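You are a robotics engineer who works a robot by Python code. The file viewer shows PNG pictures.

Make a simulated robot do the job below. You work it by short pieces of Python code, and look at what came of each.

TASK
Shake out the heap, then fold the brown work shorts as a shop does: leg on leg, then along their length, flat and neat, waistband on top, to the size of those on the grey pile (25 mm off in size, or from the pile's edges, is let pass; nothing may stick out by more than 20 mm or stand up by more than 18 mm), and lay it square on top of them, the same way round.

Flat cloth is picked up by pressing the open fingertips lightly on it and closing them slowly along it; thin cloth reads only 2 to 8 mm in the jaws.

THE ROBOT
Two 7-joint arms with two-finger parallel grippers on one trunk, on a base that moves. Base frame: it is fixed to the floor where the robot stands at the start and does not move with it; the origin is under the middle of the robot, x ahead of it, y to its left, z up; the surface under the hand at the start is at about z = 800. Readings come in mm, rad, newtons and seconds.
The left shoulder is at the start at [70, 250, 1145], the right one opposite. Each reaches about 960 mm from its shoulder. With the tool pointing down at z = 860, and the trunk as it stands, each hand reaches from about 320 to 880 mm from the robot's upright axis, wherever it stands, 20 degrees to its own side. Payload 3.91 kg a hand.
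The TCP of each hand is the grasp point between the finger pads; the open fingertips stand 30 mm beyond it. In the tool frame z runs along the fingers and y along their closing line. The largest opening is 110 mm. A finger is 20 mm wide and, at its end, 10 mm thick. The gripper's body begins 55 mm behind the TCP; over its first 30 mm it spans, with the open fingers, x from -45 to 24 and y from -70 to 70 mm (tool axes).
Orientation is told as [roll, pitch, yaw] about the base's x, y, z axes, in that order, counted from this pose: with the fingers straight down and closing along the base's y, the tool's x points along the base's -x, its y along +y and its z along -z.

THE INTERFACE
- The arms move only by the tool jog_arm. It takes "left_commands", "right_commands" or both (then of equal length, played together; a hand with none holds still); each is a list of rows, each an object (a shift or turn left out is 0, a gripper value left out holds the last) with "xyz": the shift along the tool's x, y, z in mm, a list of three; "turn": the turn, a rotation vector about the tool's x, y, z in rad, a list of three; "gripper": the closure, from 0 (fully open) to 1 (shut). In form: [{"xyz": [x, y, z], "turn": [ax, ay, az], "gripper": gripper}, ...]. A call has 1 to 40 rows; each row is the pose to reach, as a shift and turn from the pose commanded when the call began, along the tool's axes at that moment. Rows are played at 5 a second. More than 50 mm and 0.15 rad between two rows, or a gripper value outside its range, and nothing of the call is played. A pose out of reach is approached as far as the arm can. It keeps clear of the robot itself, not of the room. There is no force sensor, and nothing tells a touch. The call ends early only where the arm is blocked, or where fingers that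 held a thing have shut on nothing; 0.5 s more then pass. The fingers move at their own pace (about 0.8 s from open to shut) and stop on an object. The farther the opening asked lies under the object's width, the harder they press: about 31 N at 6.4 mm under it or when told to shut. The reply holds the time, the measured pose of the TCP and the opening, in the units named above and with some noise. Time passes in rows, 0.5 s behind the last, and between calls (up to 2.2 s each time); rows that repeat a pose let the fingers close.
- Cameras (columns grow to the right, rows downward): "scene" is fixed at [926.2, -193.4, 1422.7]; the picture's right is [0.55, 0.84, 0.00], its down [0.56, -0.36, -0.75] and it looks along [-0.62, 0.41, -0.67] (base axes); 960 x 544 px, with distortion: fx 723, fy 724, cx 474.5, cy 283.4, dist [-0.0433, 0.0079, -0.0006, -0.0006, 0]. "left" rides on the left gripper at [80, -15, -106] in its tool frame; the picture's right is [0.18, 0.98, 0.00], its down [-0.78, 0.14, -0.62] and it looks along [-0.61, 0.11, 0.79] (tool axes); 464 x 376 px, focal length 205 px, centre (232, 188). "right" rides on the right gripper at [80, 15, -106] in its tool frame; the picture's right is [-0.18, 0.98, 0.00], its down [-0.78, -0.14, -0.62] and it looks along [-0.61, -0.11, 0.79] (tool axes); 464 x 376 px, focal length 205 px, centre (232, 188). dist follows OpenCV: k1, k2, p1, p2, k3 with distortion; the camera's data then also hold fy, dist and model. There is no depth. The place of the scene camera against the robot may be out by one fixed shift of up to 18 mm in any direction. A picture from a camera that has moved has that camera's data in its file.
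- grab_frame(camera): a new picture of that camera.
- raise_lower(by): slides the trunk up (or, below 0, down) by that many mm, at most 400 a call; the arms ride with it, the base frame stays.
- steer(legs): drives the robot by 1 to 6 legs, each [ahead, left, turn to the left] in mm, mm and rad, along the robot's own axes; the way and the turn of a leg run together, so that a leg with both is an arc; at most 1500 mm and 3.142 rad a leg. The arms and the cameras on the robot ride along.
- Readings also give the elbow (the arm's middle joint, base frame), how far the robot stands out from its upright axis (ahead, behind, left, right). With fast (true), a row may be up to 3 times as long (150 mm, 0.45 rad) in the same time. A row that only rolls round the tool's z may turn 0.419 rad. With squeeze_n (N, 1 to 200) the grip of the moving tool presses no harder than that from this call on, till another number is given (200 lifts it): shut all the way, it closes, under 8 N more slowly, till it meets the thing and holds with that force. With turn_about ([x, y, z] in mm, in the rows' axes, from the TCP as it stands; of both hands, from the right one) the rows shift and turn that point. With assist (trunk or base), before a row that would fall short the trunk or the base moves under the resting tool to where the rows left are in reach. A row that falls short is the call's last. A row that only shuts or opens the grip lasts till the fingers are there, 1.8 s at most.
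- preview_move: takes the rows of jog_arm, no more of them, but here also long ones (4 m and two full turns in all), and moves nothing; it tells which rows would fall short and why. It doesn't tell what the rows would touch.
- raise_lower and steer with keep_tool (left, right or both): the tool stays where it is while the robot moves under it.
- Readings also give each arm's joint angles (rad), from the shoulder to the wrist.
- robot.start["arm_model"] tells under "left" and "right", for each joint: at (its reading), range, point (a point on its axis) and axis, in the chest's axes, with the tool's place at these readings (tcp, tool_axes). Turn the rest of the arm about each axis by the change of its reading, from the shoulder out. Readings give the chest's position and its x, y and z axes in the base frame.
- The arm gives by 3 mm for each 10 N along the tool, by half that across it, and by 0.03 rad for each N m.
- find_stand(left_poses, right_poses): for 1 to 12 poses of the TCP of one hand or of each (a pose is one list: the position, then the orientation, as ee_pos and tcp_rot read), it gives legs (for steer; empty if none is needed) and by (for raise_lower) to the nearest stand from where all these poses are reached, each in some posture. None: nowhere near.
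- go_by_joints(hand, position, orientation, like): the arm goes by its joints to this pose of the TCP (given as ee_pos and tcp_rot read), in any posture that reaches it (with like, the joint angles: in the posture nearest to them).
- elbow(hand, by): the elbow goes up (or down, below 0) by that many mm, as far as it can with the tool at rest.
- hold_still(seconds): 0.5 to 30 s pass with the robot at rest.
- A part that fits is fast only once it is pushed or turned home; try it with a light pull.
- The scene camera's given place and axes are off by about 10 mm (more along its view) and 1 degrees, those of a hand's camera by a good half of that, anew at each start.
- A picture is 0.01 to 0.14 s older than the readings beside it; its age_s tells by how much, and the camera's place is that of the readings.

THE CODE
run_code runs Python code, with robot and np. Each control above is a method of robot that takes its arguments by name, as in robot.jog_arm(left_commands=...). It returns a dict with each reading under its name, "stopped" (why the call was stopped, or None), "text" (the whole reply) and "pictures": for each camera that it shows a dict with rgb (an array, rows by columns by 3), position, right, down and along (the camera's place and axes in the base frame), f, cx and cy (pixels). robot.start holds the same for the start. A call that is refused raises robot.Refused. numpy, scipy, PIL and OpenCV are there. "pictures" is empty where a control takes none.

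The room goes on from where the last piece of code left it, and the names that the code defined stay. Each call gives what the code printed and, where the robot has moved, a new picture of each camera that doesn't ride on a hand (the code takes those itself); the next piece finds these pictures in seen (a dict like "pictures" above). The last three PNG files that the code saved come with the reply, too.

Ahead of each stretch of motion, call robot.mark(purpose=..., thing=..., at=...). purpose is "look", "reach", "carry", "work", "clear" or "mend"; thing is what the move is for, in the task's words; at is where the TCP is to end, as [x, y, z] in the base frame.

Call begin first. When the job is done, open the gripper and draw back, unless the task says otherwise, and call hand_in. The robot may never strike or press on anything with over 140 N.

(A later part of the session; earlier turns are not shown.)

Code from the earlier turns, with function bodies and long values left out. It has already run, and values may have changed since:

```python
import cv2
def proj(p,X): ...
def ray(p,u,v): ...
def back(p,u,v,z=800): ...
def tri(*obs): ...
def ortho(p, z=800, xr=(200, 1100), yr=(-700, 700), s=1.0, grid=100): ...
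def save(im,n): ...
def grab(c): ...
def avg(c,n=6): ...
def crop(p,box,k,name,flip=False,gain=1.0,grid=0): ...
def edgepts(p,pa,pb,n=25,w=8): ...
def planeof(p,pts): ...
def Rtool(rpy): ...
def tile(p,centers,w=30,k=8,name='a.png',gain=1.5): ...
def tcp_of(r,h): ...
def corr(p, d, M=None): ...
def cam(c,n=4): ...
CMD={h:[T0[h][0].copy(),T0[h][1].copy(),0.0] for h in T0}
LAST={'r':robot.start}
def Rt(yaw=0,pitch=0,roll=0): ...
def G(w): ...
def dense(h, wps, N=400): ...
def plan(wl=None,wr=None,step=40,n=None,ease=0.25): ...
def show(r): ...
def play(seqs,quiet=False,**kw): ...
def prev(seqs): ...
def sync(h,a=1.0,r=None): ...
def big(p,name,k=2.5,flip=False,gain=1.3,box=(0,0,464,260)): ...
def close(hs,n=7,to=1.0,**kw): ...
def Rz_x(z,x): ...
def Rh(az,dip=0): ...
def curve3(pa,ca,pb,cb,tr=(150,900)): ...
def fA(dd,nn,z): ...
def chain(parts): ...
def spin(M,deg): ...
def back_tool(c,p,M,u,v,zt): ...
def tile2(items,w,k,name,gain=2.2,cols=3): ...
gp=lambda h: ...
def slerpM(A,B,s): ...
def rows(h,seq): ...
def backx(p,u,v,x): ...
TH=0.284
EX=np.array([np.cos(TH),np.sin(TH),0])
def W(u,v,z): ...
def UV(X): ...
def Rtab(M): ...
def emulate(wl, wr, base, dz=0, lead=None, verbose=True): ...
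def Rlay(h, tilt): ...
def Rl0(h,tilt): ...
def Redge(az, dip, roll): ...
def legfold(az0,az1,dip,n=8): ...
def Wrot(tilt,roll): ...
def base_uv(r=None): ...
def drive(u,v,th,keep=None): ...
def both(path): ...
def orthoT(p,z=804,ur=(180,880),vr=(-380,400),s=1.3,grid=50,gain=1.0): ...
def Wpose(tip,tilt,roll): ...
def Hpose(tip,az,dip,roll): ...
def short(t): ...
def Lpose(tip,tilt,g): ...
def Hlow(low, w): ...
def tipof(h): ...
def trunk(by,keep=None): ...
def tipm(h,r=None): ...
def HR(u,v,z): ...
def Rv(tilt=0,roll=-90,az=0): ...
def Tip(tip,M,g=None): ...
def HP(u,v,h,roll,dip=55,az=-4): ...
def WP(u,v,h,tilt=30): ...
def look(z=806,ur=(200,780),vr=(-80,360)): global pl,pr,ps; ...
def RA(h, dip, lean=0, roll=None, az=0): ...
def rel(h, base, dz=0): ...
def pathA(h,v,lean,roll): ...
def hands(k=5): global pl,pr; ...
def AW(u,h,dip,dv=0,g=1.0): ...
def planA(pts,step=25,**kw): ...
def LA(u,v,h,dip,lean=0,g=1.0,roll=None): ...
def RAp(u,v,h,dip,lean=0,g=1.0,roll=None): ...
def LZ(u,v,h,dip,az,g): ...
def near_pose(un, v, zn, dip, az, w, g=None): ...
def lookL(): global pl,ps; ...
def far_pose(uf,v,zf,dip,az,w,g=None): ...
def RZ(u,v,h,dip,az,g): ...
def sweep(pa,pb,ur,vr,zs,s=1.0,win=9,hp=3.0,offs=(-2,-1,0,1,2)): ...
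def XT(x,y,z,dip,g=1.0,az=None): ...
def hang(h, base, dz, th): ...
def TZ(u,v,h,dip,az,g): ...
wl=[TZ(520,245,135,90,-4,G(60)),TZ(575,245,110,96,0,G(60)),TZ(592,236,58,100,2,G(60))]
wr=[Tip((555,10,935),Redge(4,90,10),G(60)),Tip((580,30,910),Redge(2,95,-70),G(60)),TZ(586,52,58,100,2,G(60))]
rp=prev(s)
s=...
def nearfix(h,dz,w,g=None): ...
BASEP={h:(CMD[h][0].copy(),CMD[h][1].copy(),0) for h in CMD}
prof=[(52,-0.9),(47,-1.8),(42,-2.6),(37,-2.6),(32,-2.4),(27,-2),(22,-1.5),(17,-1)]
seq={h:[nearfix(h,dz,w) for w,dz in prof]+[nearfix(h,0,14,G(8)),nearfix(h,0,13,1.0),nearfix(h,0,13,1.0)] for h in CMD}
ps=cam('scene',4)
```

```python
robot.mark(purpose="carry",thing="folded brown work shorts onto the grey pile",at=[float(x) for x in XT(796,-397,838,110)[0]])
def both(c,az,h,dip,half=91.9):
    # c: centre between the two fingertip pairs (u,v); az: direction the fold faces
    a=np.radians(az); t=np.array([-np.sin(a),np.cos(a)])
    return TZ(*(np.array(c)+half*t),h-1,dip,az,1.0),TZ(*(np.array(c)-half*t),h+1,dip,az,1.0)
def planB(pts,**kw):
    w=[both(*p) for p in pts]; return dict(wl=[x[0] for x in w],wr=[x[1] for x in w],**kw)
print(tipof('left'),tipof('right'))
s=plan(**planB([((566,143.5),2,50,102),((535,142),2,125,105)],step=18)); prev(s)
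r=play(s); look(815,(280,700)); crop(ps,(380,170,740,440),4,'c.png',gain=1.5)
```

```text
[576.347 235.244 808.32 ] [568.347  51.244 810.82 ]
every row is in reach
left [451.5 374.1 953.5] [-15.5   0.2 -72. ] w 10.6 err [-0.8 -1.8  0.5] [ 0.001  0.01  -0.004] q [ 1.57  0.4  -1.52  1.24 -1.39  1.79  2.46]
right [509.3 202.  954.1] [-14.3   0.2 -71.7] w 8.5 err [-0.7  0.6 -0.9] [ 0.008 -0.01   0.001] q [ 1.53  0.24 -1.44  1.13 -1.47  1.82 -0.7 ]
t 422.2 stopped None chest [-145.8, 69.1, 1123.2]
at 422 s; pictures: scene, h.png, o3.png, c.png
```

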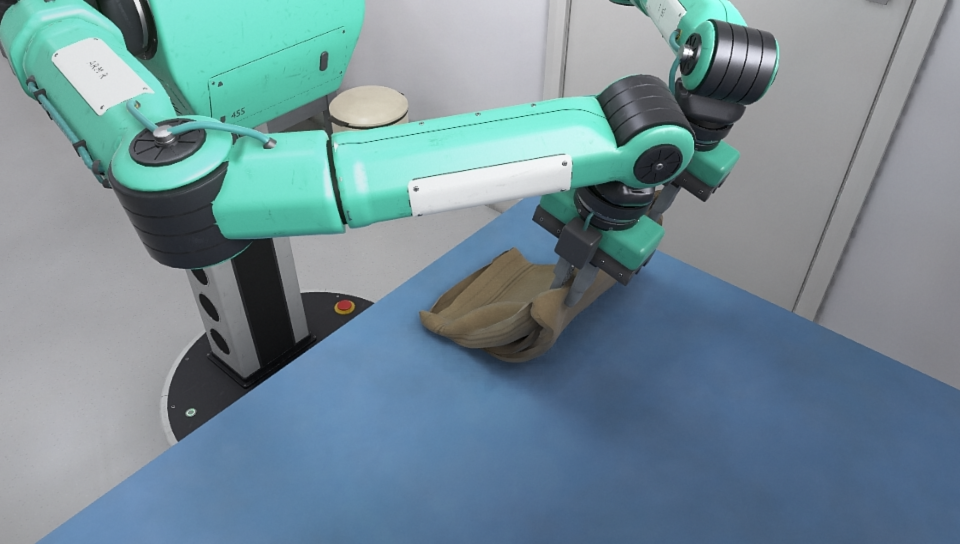

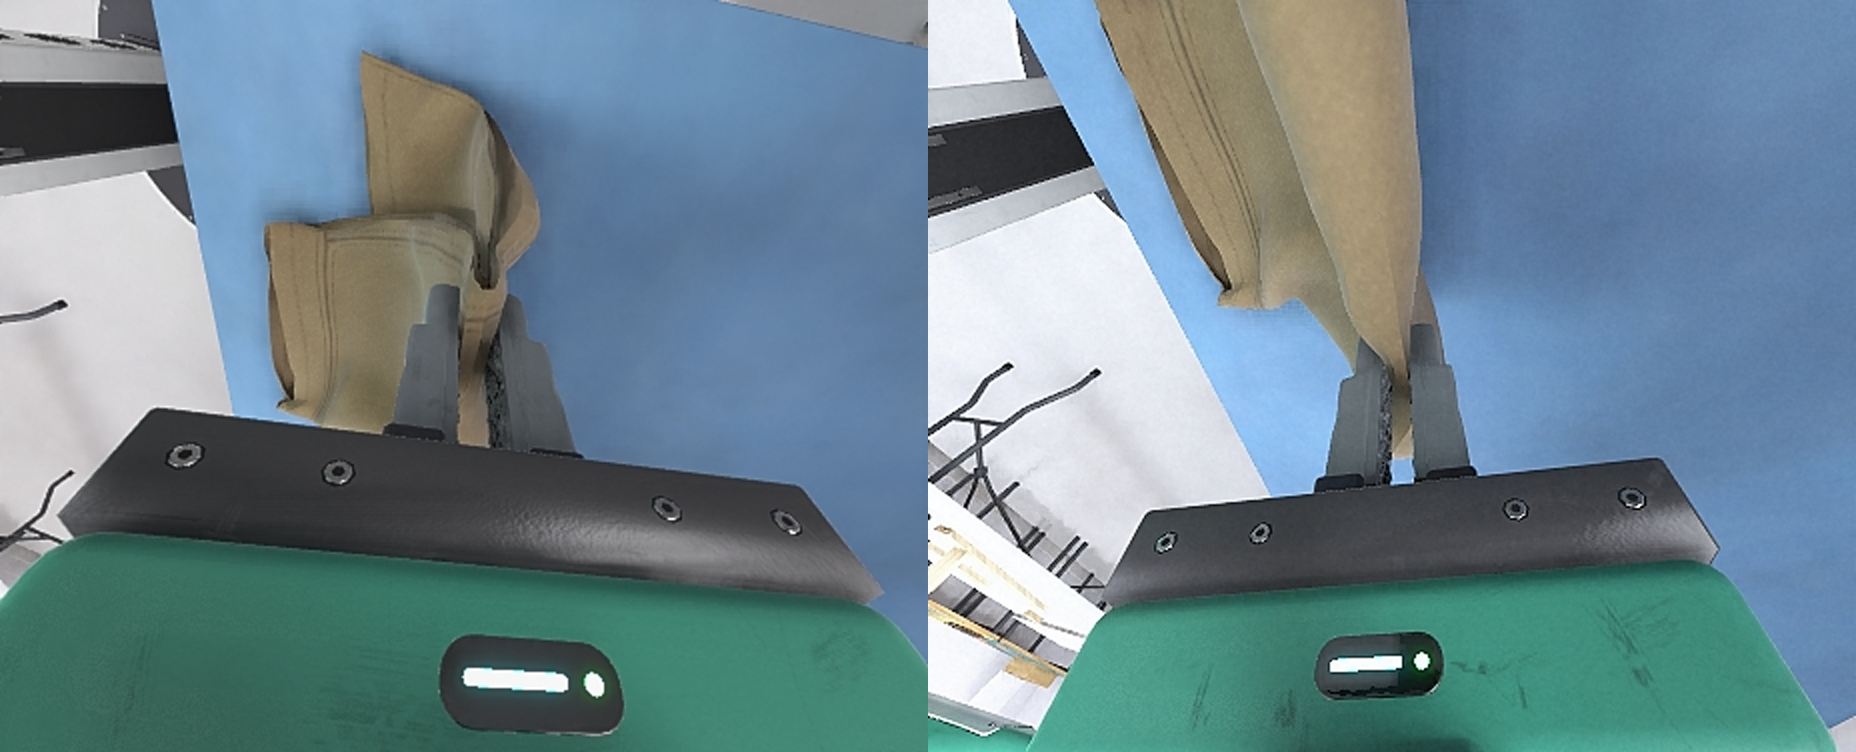

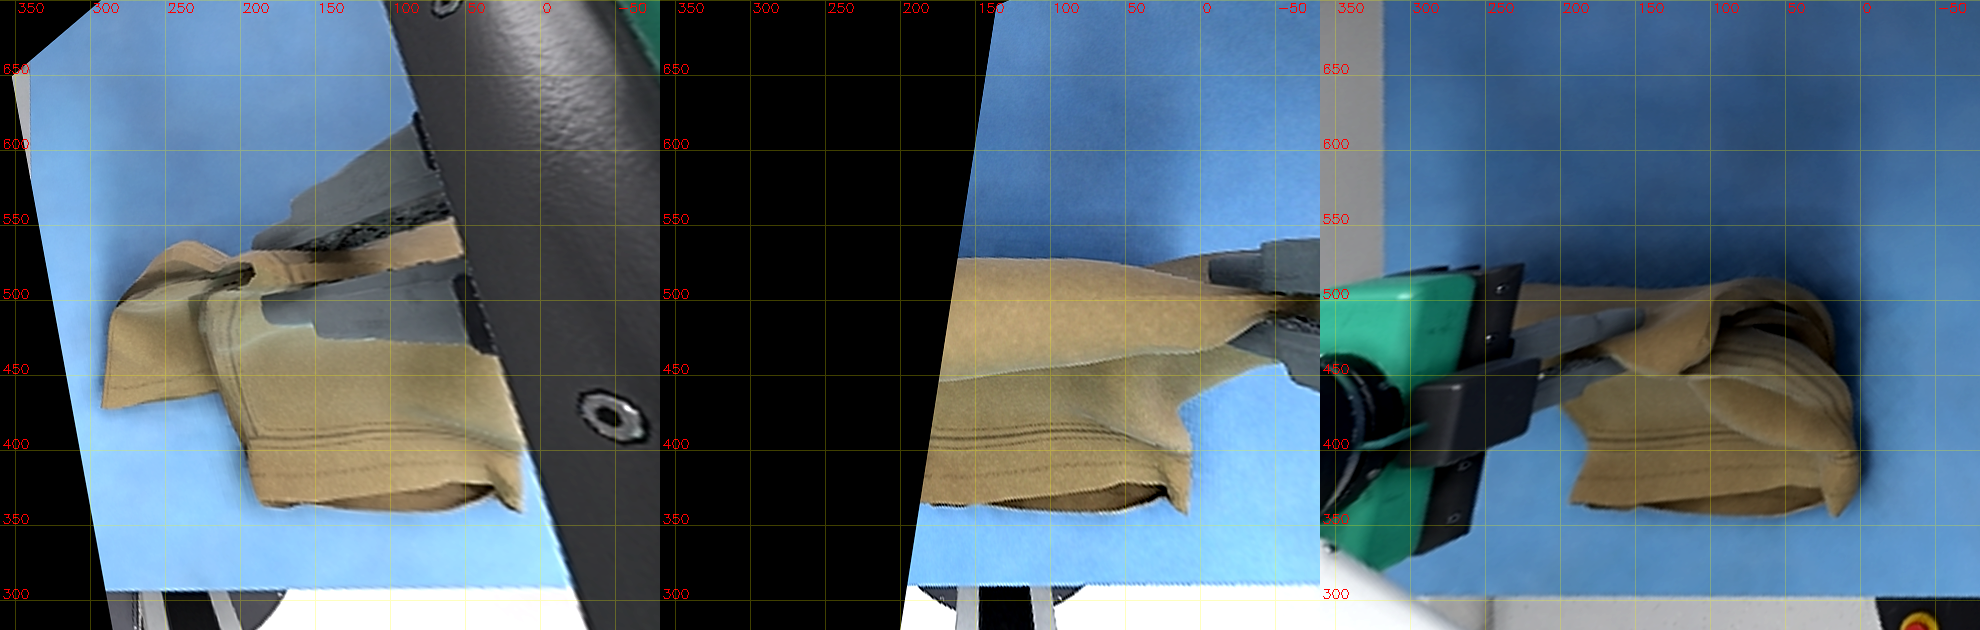

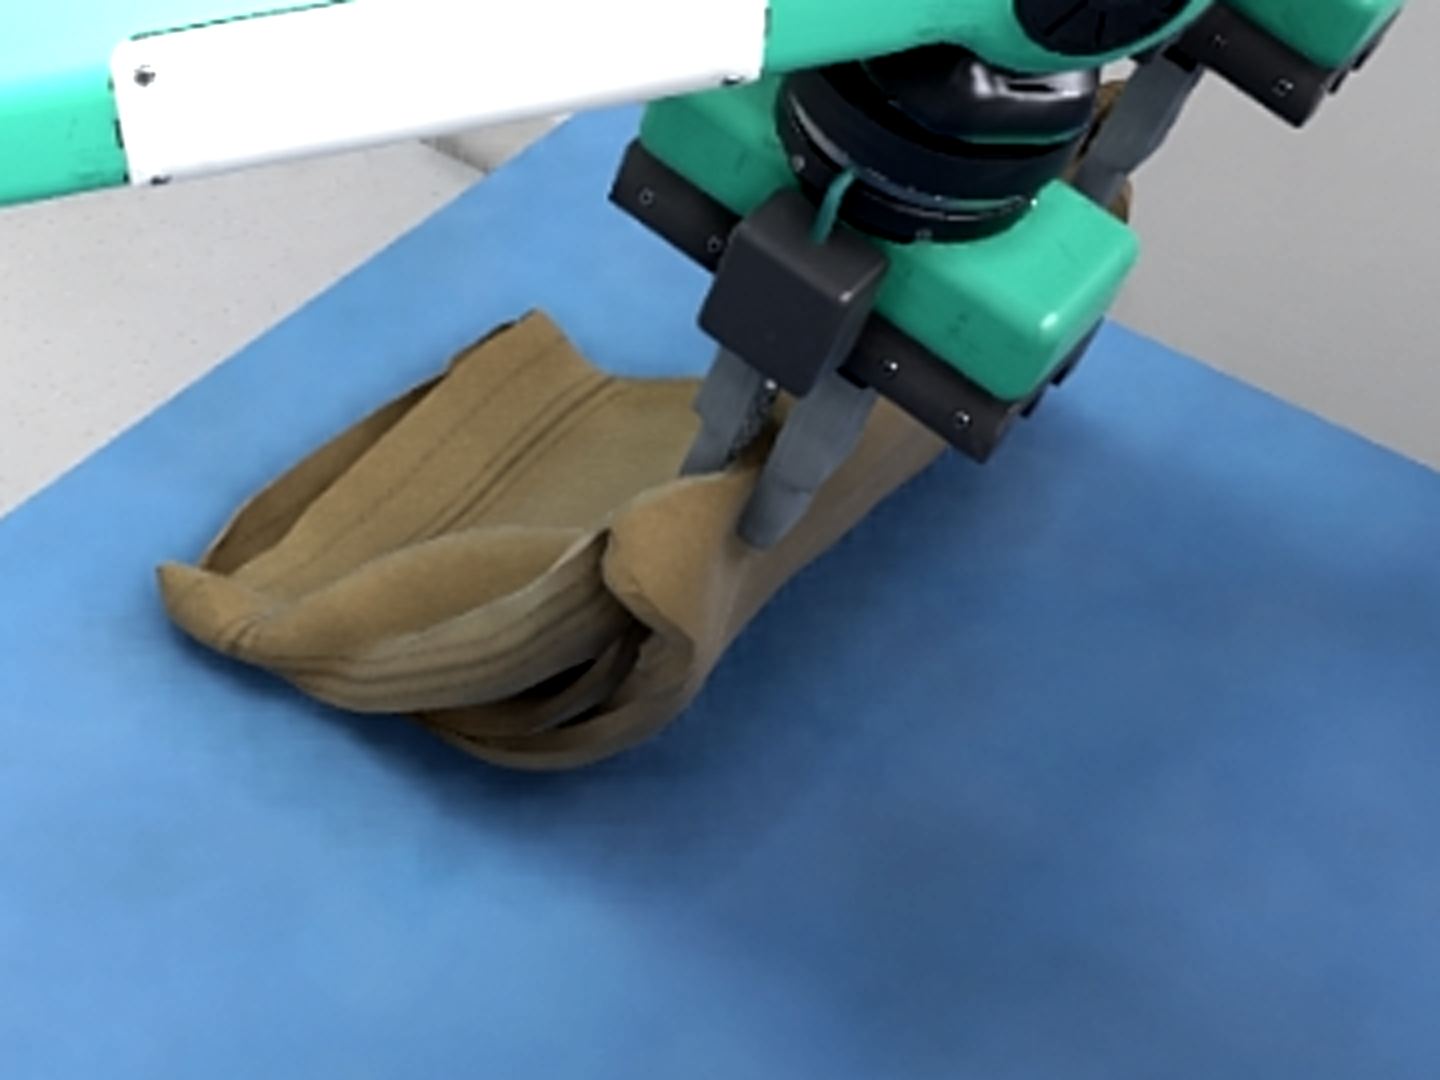

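```python
s=plan(**planB([((505,143),2,215,104),((497,150),-4,258,104),((495,170),-45,262,105),((493,188),-90,260,106)],step=24)); rp=prev(s); print(len(s['left']))
if 'every row' in rp['text']:
    r=play(s); ps=cam('scene',4); pl=cam('left',3); pr=cam('right',3)
    save(np.hstack([cv2.resize(pl['rgb'],None,fx=2,fy=2,interpolation=cv2.INTER_CUBIC),cv2.resize(pr['rgb'],None,fx=2,fy=2,interpolation=cv2.INTER_CUBIC)]),'h.png')
```

```text
every row is in reach
36
left [ 510.5  332.4 1087.1] [ -16.7   -0.6 -164.1] w 10.3 err [-0.6 -4.  -0.7] [ 0.008  0.014 -0.006] q [ 1.95  0.12 -1.87  1.01 -1.32  1.79  0.81]
right [ 334.1  284.9 1087.8] [ -15.9    0.7 -164.2] w 7.6 err [-0.6 -0.  -2. ] [ 0.002 -0.012 -0.007] q [ 2.01  0.27 -1.7   1.67 -1.12  1.24  1.36]
t 430.1 stopped None chest [-146.2, 68.6, 1121.8]
at 431 s; pictures: scene, h.png
```

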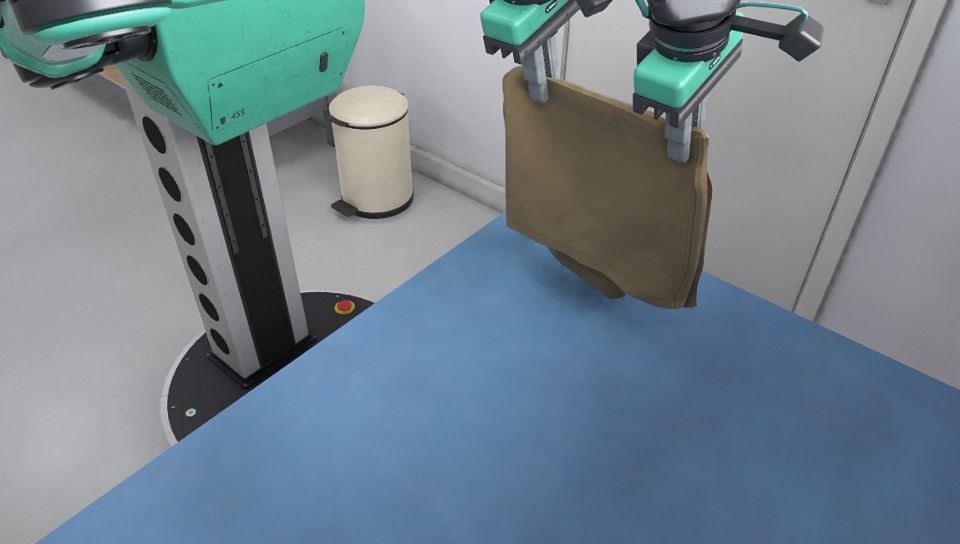

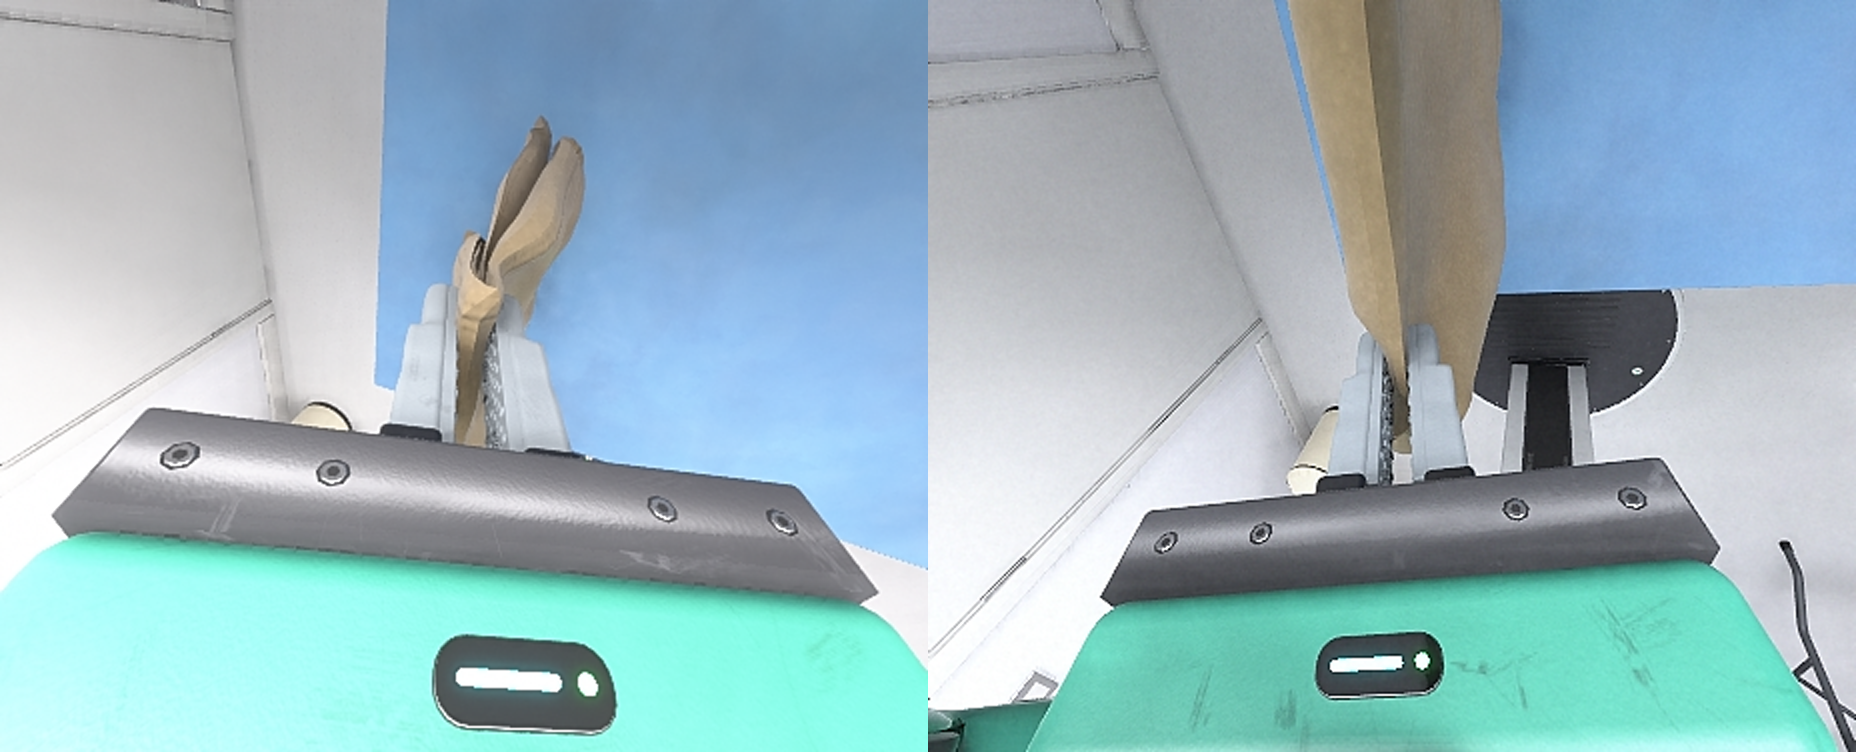

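```python
drive(-125,-112,0,keep='both'); print(tipm('left'),tipm('right'))
r=LAST['r']; print(r['left_elbow'],r['right_elbow'],r['text'][:300])
ps=cam('scene',3); save(ps['rgb'],'s.png')
```

```text
base [-121.9 -105.5    0.1] [-87.5, -135.4, 0.285] None
left uv [ 584.4  186.7 1086.9] 10.4
right uv [ 402.7  185.3 1090. ] 7.6
[ 582.401  191.66  1057.463] [ 402.594  193.673 1059.155]
[166.9, 393.0, 1265.8] [348.8, -133.9, 1269.9] t: 436.1
left_ee_pos: [508.1, 339.0, 1086.2]
left_tcp_rot: [-0.291, -0.012, -2.859]
left_grip_width: 10.4
left_joint angles: [2.007, 0.536, -1.941, 1.243, -1.408, 1.747, 0.613]
left_elbow: [166.9, 393.0, 1265.8]
right_ee_pos: [334.1, 290.7, 1088.0]
right_tcp_rot: [-0.278, 0.014, -2.86]
right_grip_wi
at 437 s; pictures: scene, s.png
```

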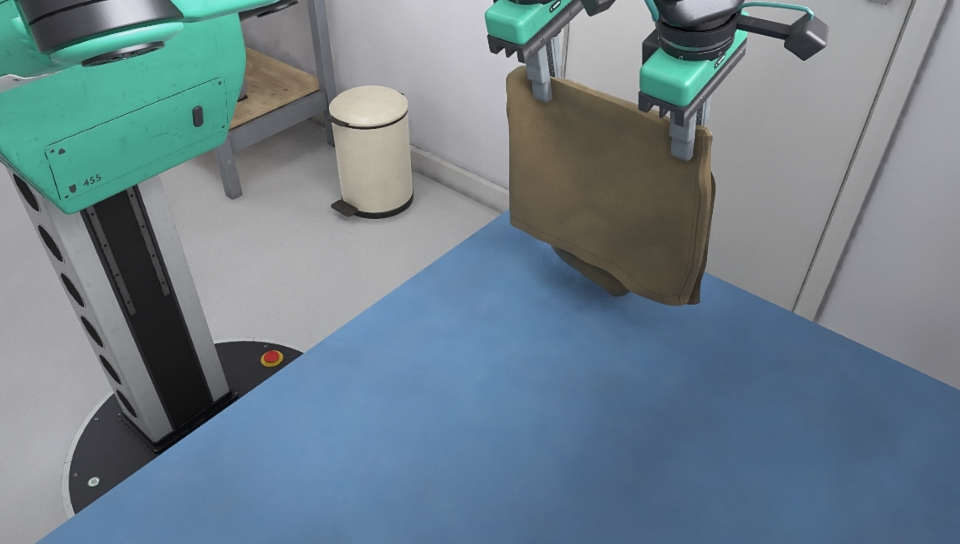

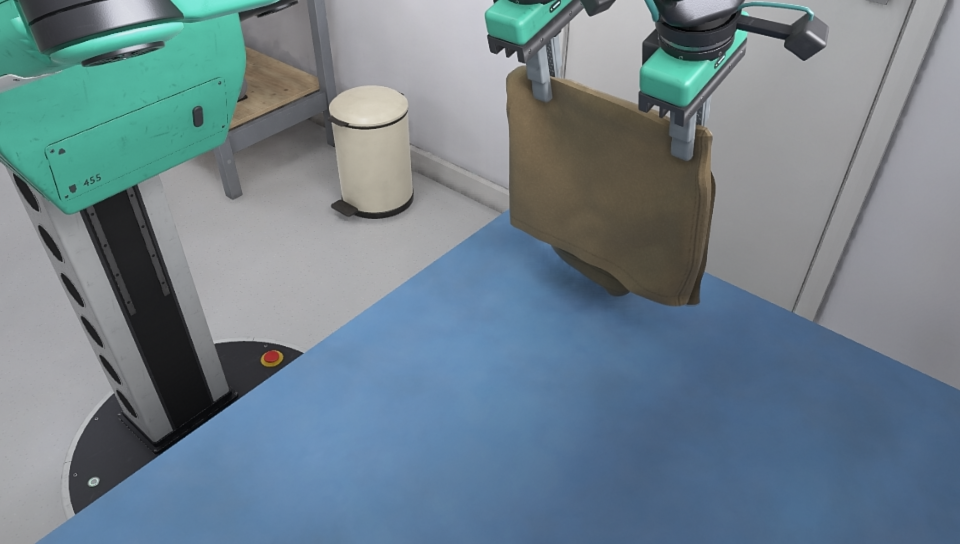

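```python
drive(-20,-380,-np.degrees(TH)); r=LAST['r']
def tipw(h):
    p,M=tcp_of(LAST['r'],h); return p+30*M[:,2]
print(tipw('left'),tipw('right'),r['left_elbow'],r['right_elbow'])
def lookP(z=824,xr=(500,920),yr=(-500,-60),s=2.0,n=4):
    global pl,pr
    pl=cam('left',n); pr=cam('right',n)
    save(np.hstack([cv2.resize(pl['rgb'],None,fx=2,fy=2,interpolation=cv2.INTER_CUBIC),cv2.resize(pr['rgb'],None,fx=2,fy=2,interpolation=cv2.INTER_CUBIC)]),'h.png')
    save(np.hstack([ortho(q,z,xr,yr,s,50) for q in (pl,pr)]),'o3.png')
lookP()
```

```text
base [ -20.2 -381.   -16.2] [87.4, -371.4, 0.001] None
left uv [ 739.8 -296.4 1086.4] 10.1
right uv [ 566.4 -248.1 1089.2] 7.5
[ 791.155  -72.233 1056.981] [ 613.191  -71.129 1058.338] [480.1, 67.2, 1266.0] [506.1, -491.2, 1269.1]
at 445 s; pictures: scene, h.png, o3.png
```

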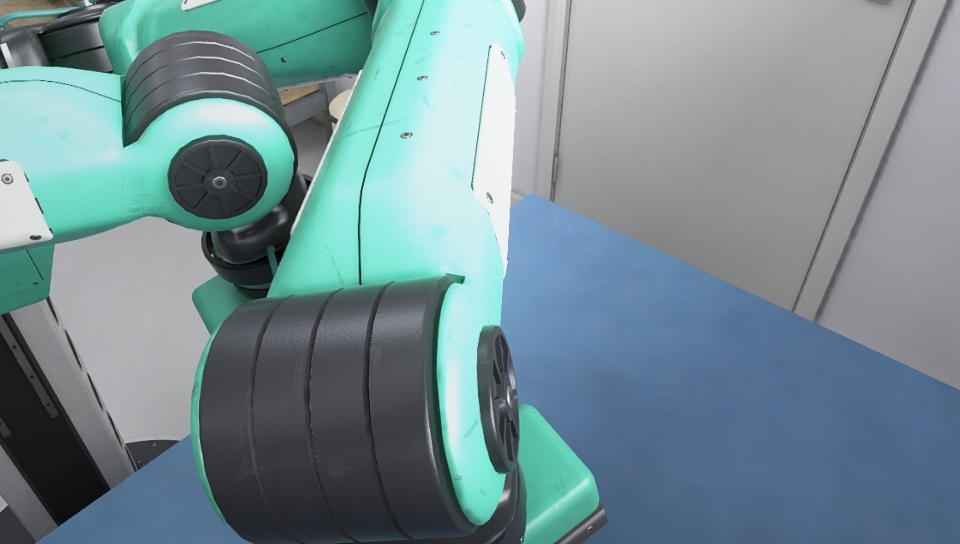

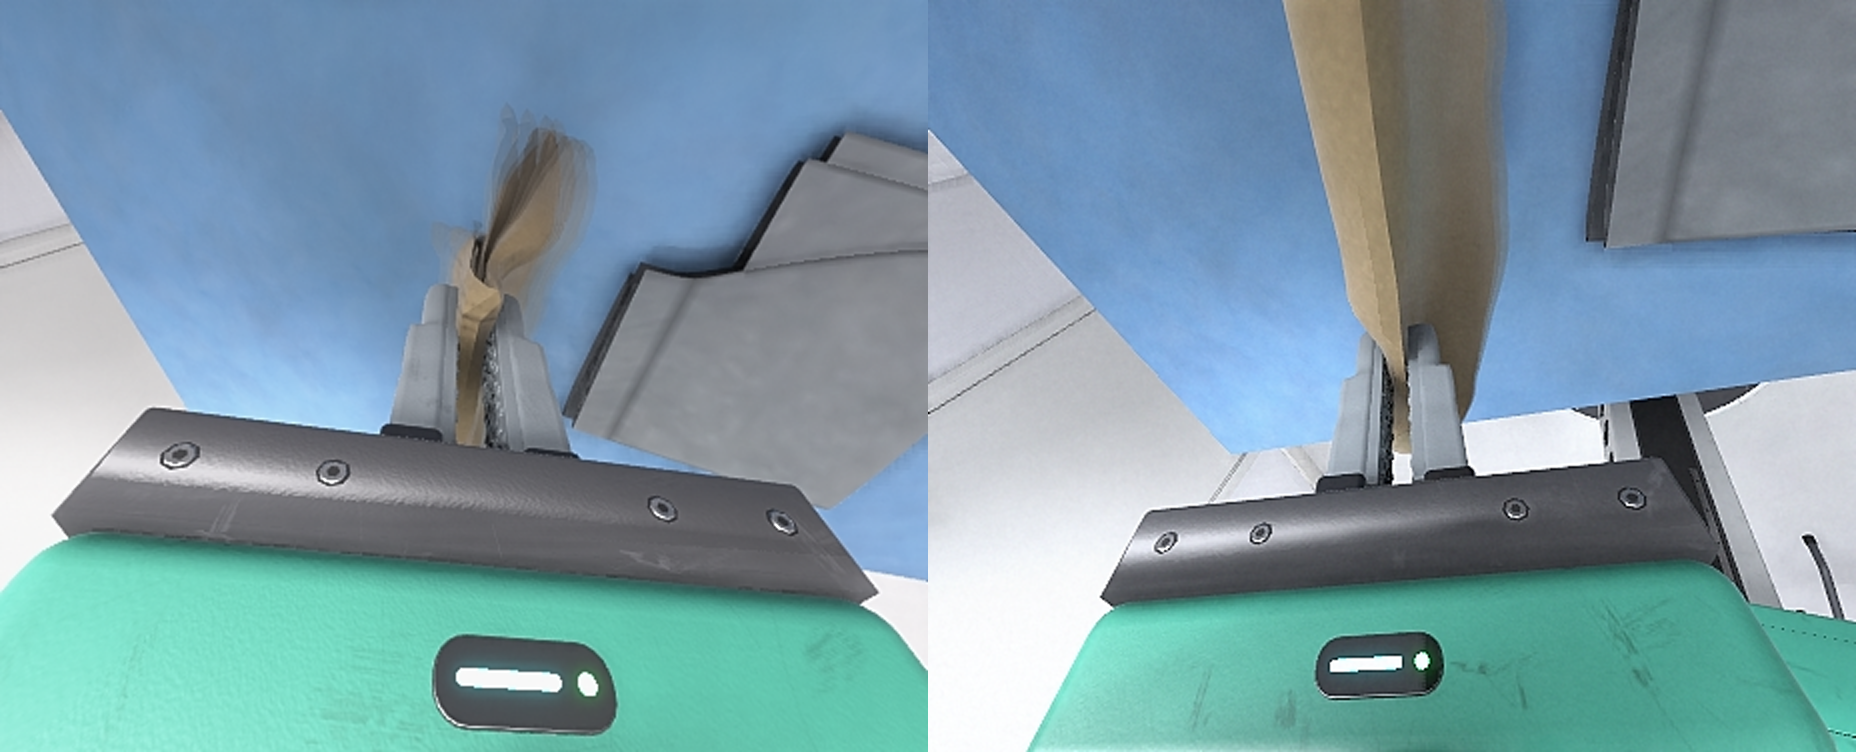

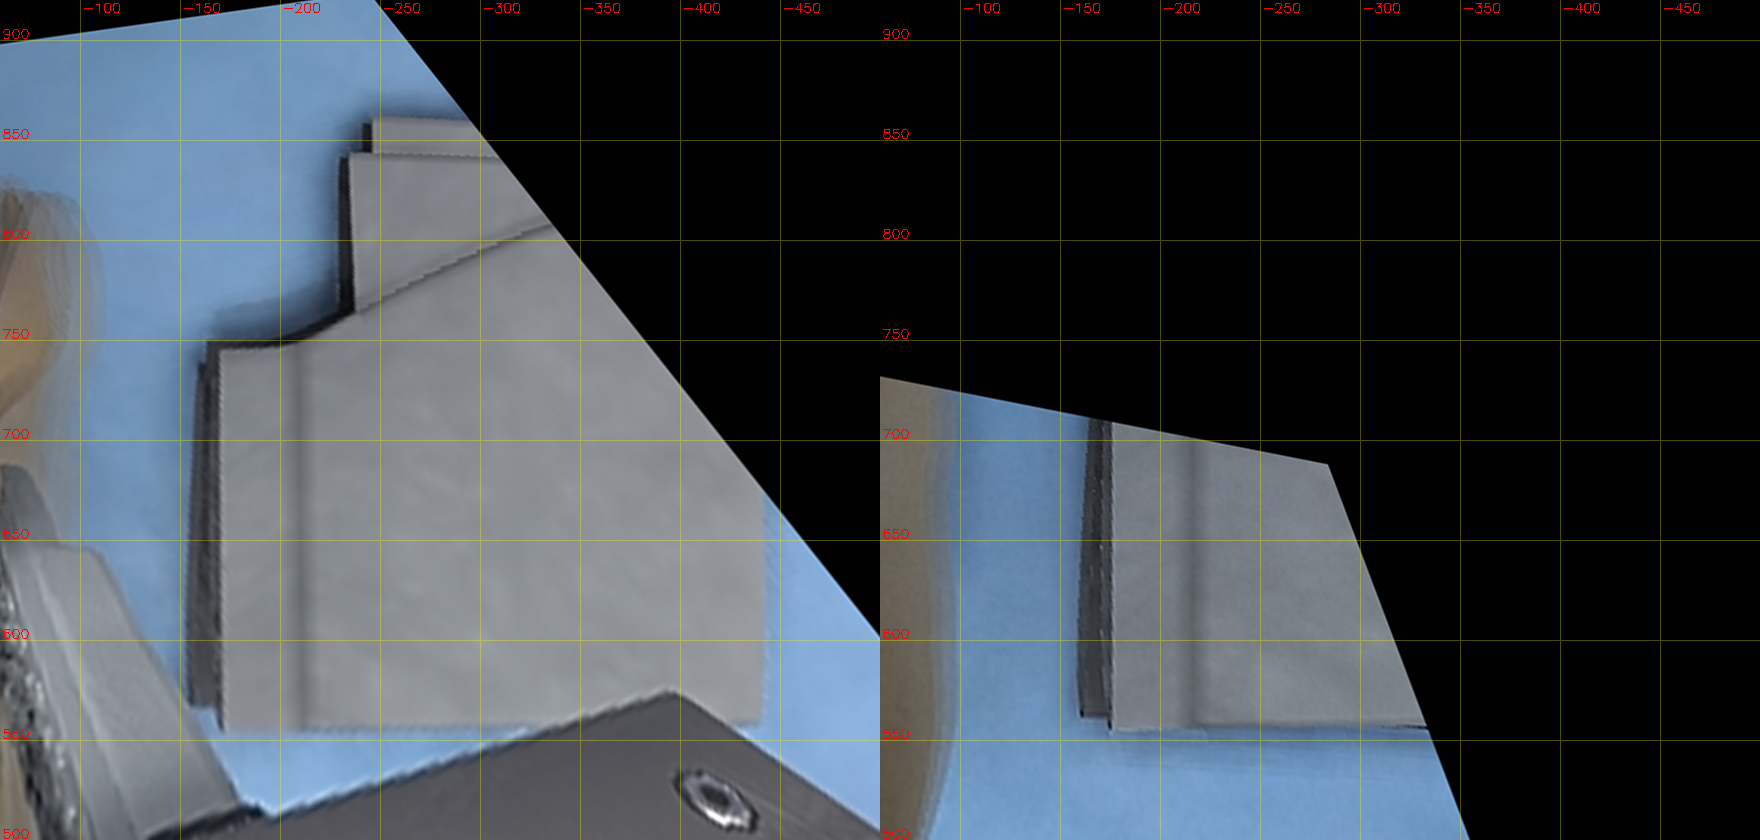

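```python
def planP(pts,**kw):
    return dict(wl=[XT(792,y-2.5,z,d) for y,z,d in pts],wr=[XT(608,y+2.5,z+1,d) for y,z,d in pts],**kw)
A=planP([(-100,1024,108),(-150,996,109),(-215,966,110),(-275,938,110)],step=16)
B=planP([(-330,902,111),(-375,862,113),(-397,839,116)],step=14)
sq,ok=chain([A,B])
if ok:
    robot.hold_still(seconds=1.0)
    r=play(sq[0],squeeze_n=30); print(tipw('left'),tipw('right')); lookP()
```

```text
every row is in reach
left [ 787.6 -290.5  963.1] [-20.6  -0.7 179.8] w 9.1 err [-4.4 -2.7 -3.1] [ 0.011  0.012 -0.004] q [ 1.8   0.15 -1.93  1.14 -1.44  1.67  0.92]
right [ 608.  -284.3  964.8] [-19.9   0.8 179.9] w 6.9 err [ 0.  -1.5 -2.4] [-0.002 -0.014 -0.002] q [ 1.86  0.26 -1.84  1.77 -1.3   0.98  1.43]
t 454.3 stopped None chest [92.5, -371.5, 1122.2]
[ 787.301 -279.931  935.025] [ 608.411 -274.098  936.591]
at 454 s; pictures: scene, h.png, o3.png
```

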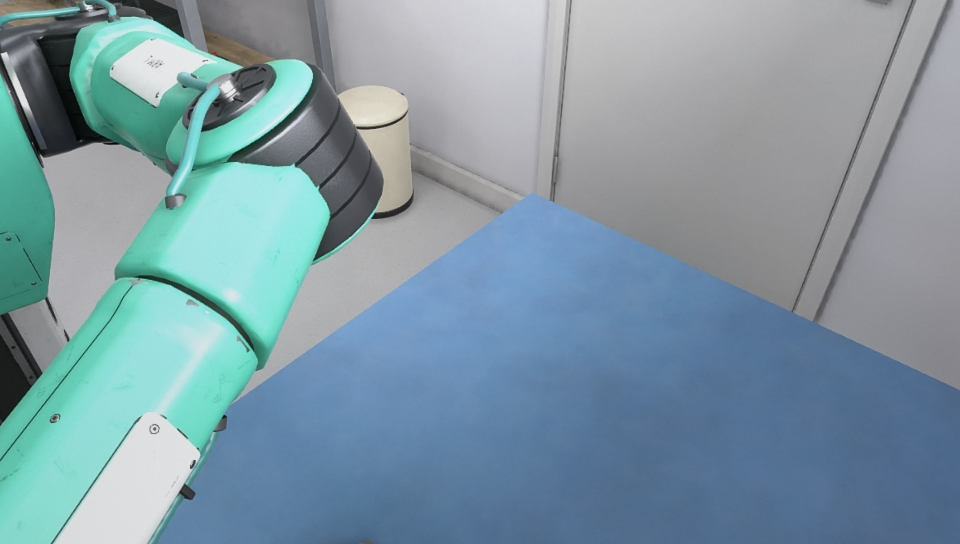

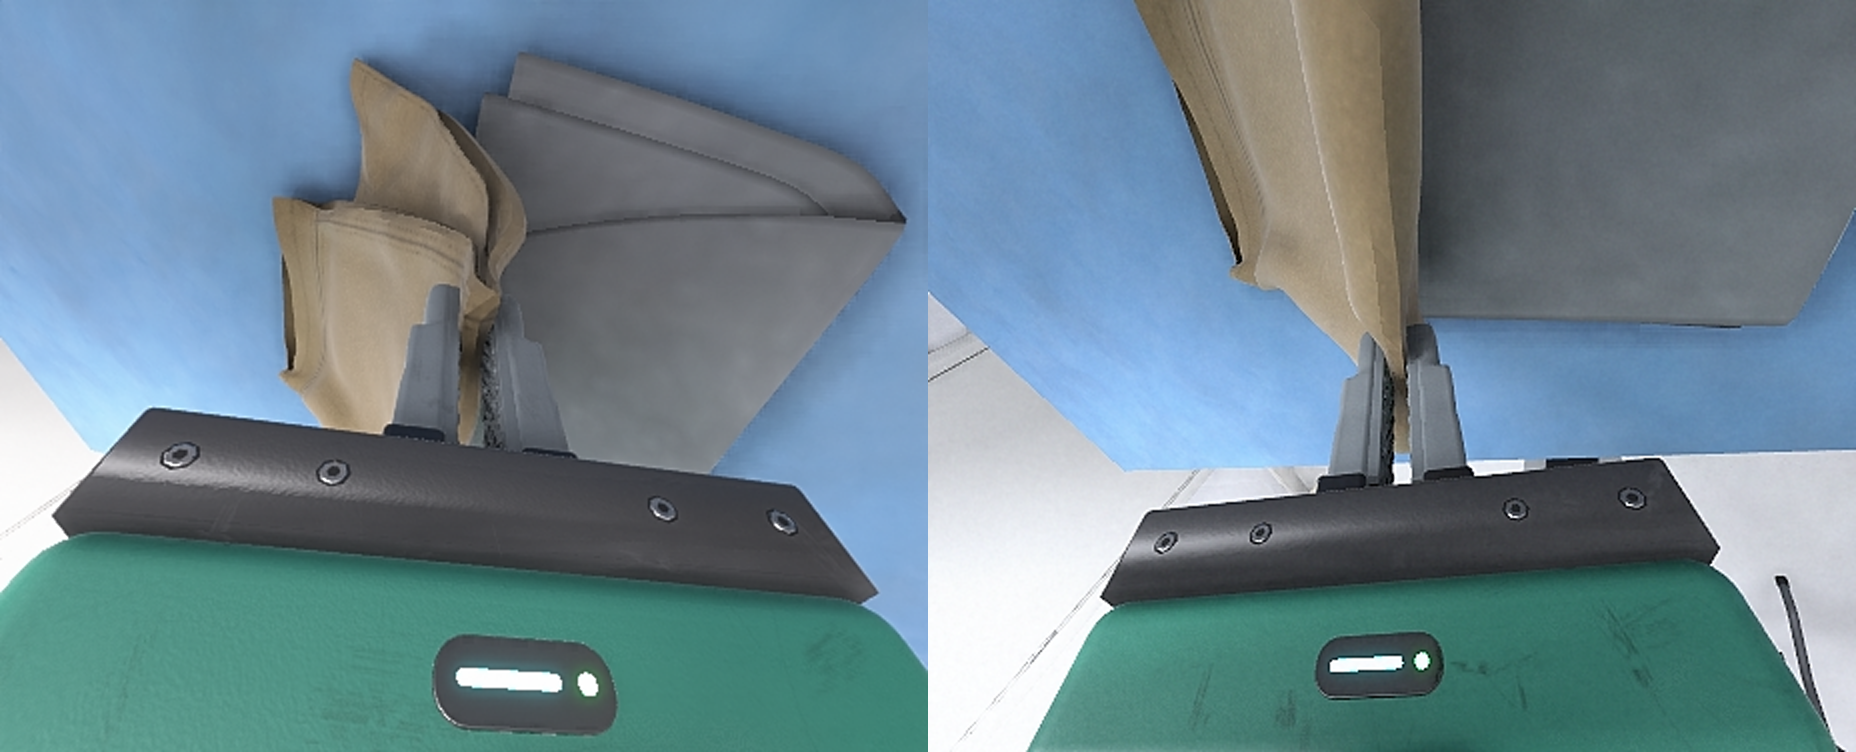

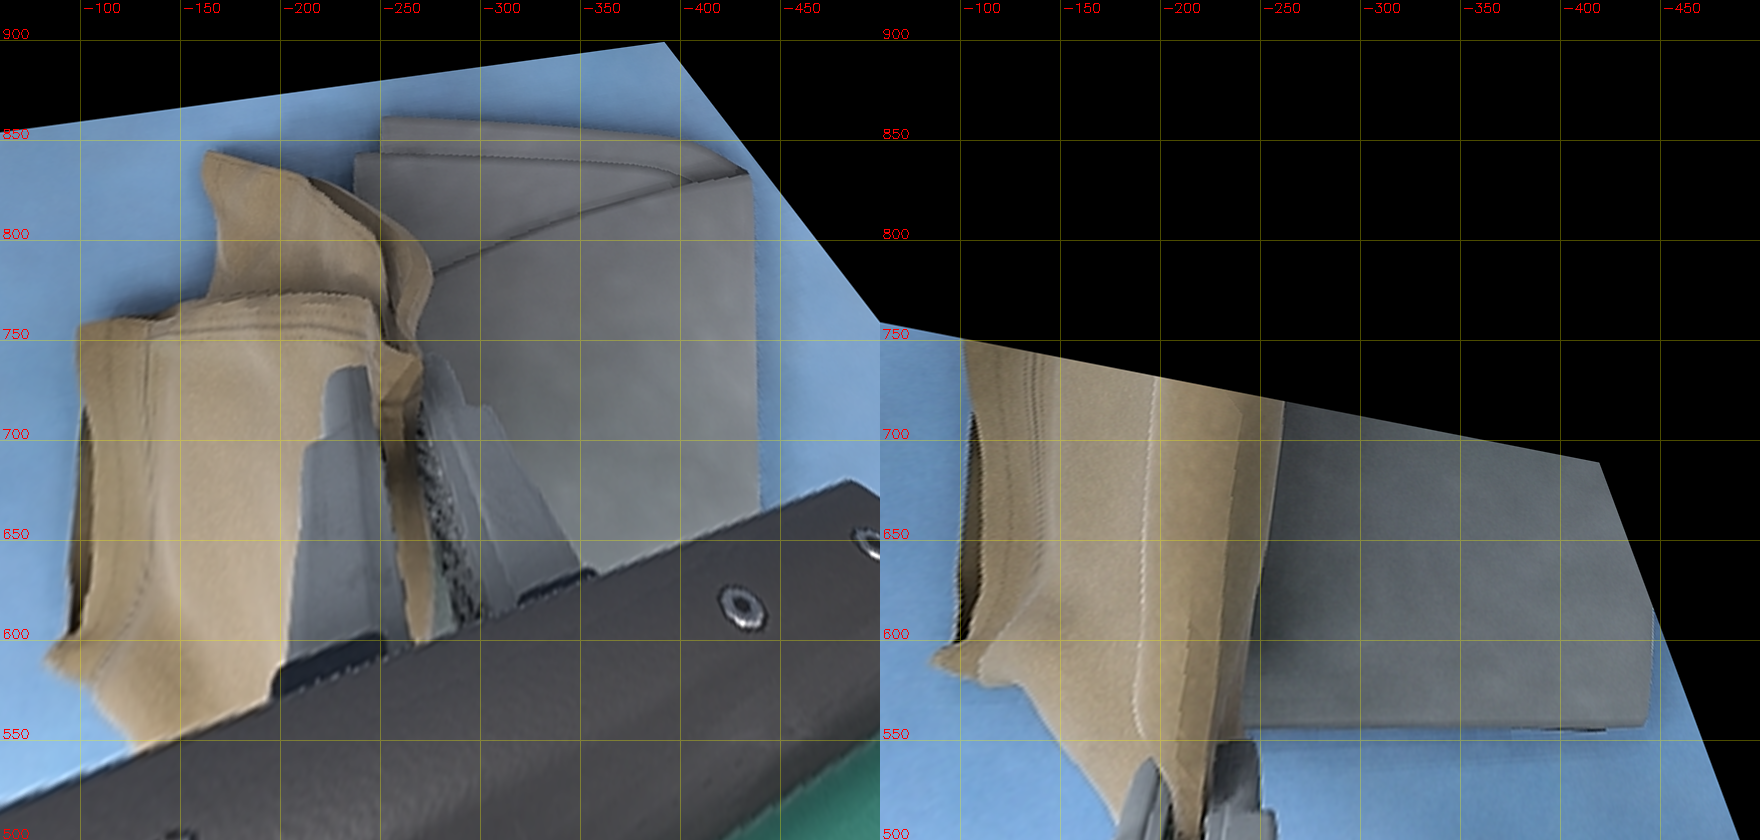

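```python
def planP(pts,**kw):
    return dict(wl=[XT(797,y-0.5,z+1,d) for y,z,d in pts],wr=[XT(611,y+2.5,z+1,d) for y,z,d in pts],**kw)
B=planP([(-330,902,111),(-372,866,113),(-390,846,116)],step=12)
s=plan(**B); rp=prev(s)
if 'every row' in rp['text']:
    r=play(s); print(tipw('left'),tipw('right')); lookP(832)
```

```text
every row is in reach
left [ 790.7 -406.4  871.3] [-27.3  -0.4 179.8] w 9.5 err [-6.3 -2.7 -2.7] [ 0.023  0.007 -0.004] q [ 1.61 -0.23 -2.02  0.7  -1.48  1.68  0.89]
right [ 611.  -401.8  874.3] [-26.3   0.8 179.8] w 7.2 err [ 0.  -1.1  0.3] [ 0.005 -0.014 -0.004] q [ 1.72  0.57 -1.96  1.92 -1.43  0.79  1.26]
t 458.1 stopped None chest [91.5, -372.2, 1122.4]
[ 790.563 -392.626  844.649] [ 611.424 -388.51   847.408]
at 458 s; pictures: scene, h.png, o3.png
```

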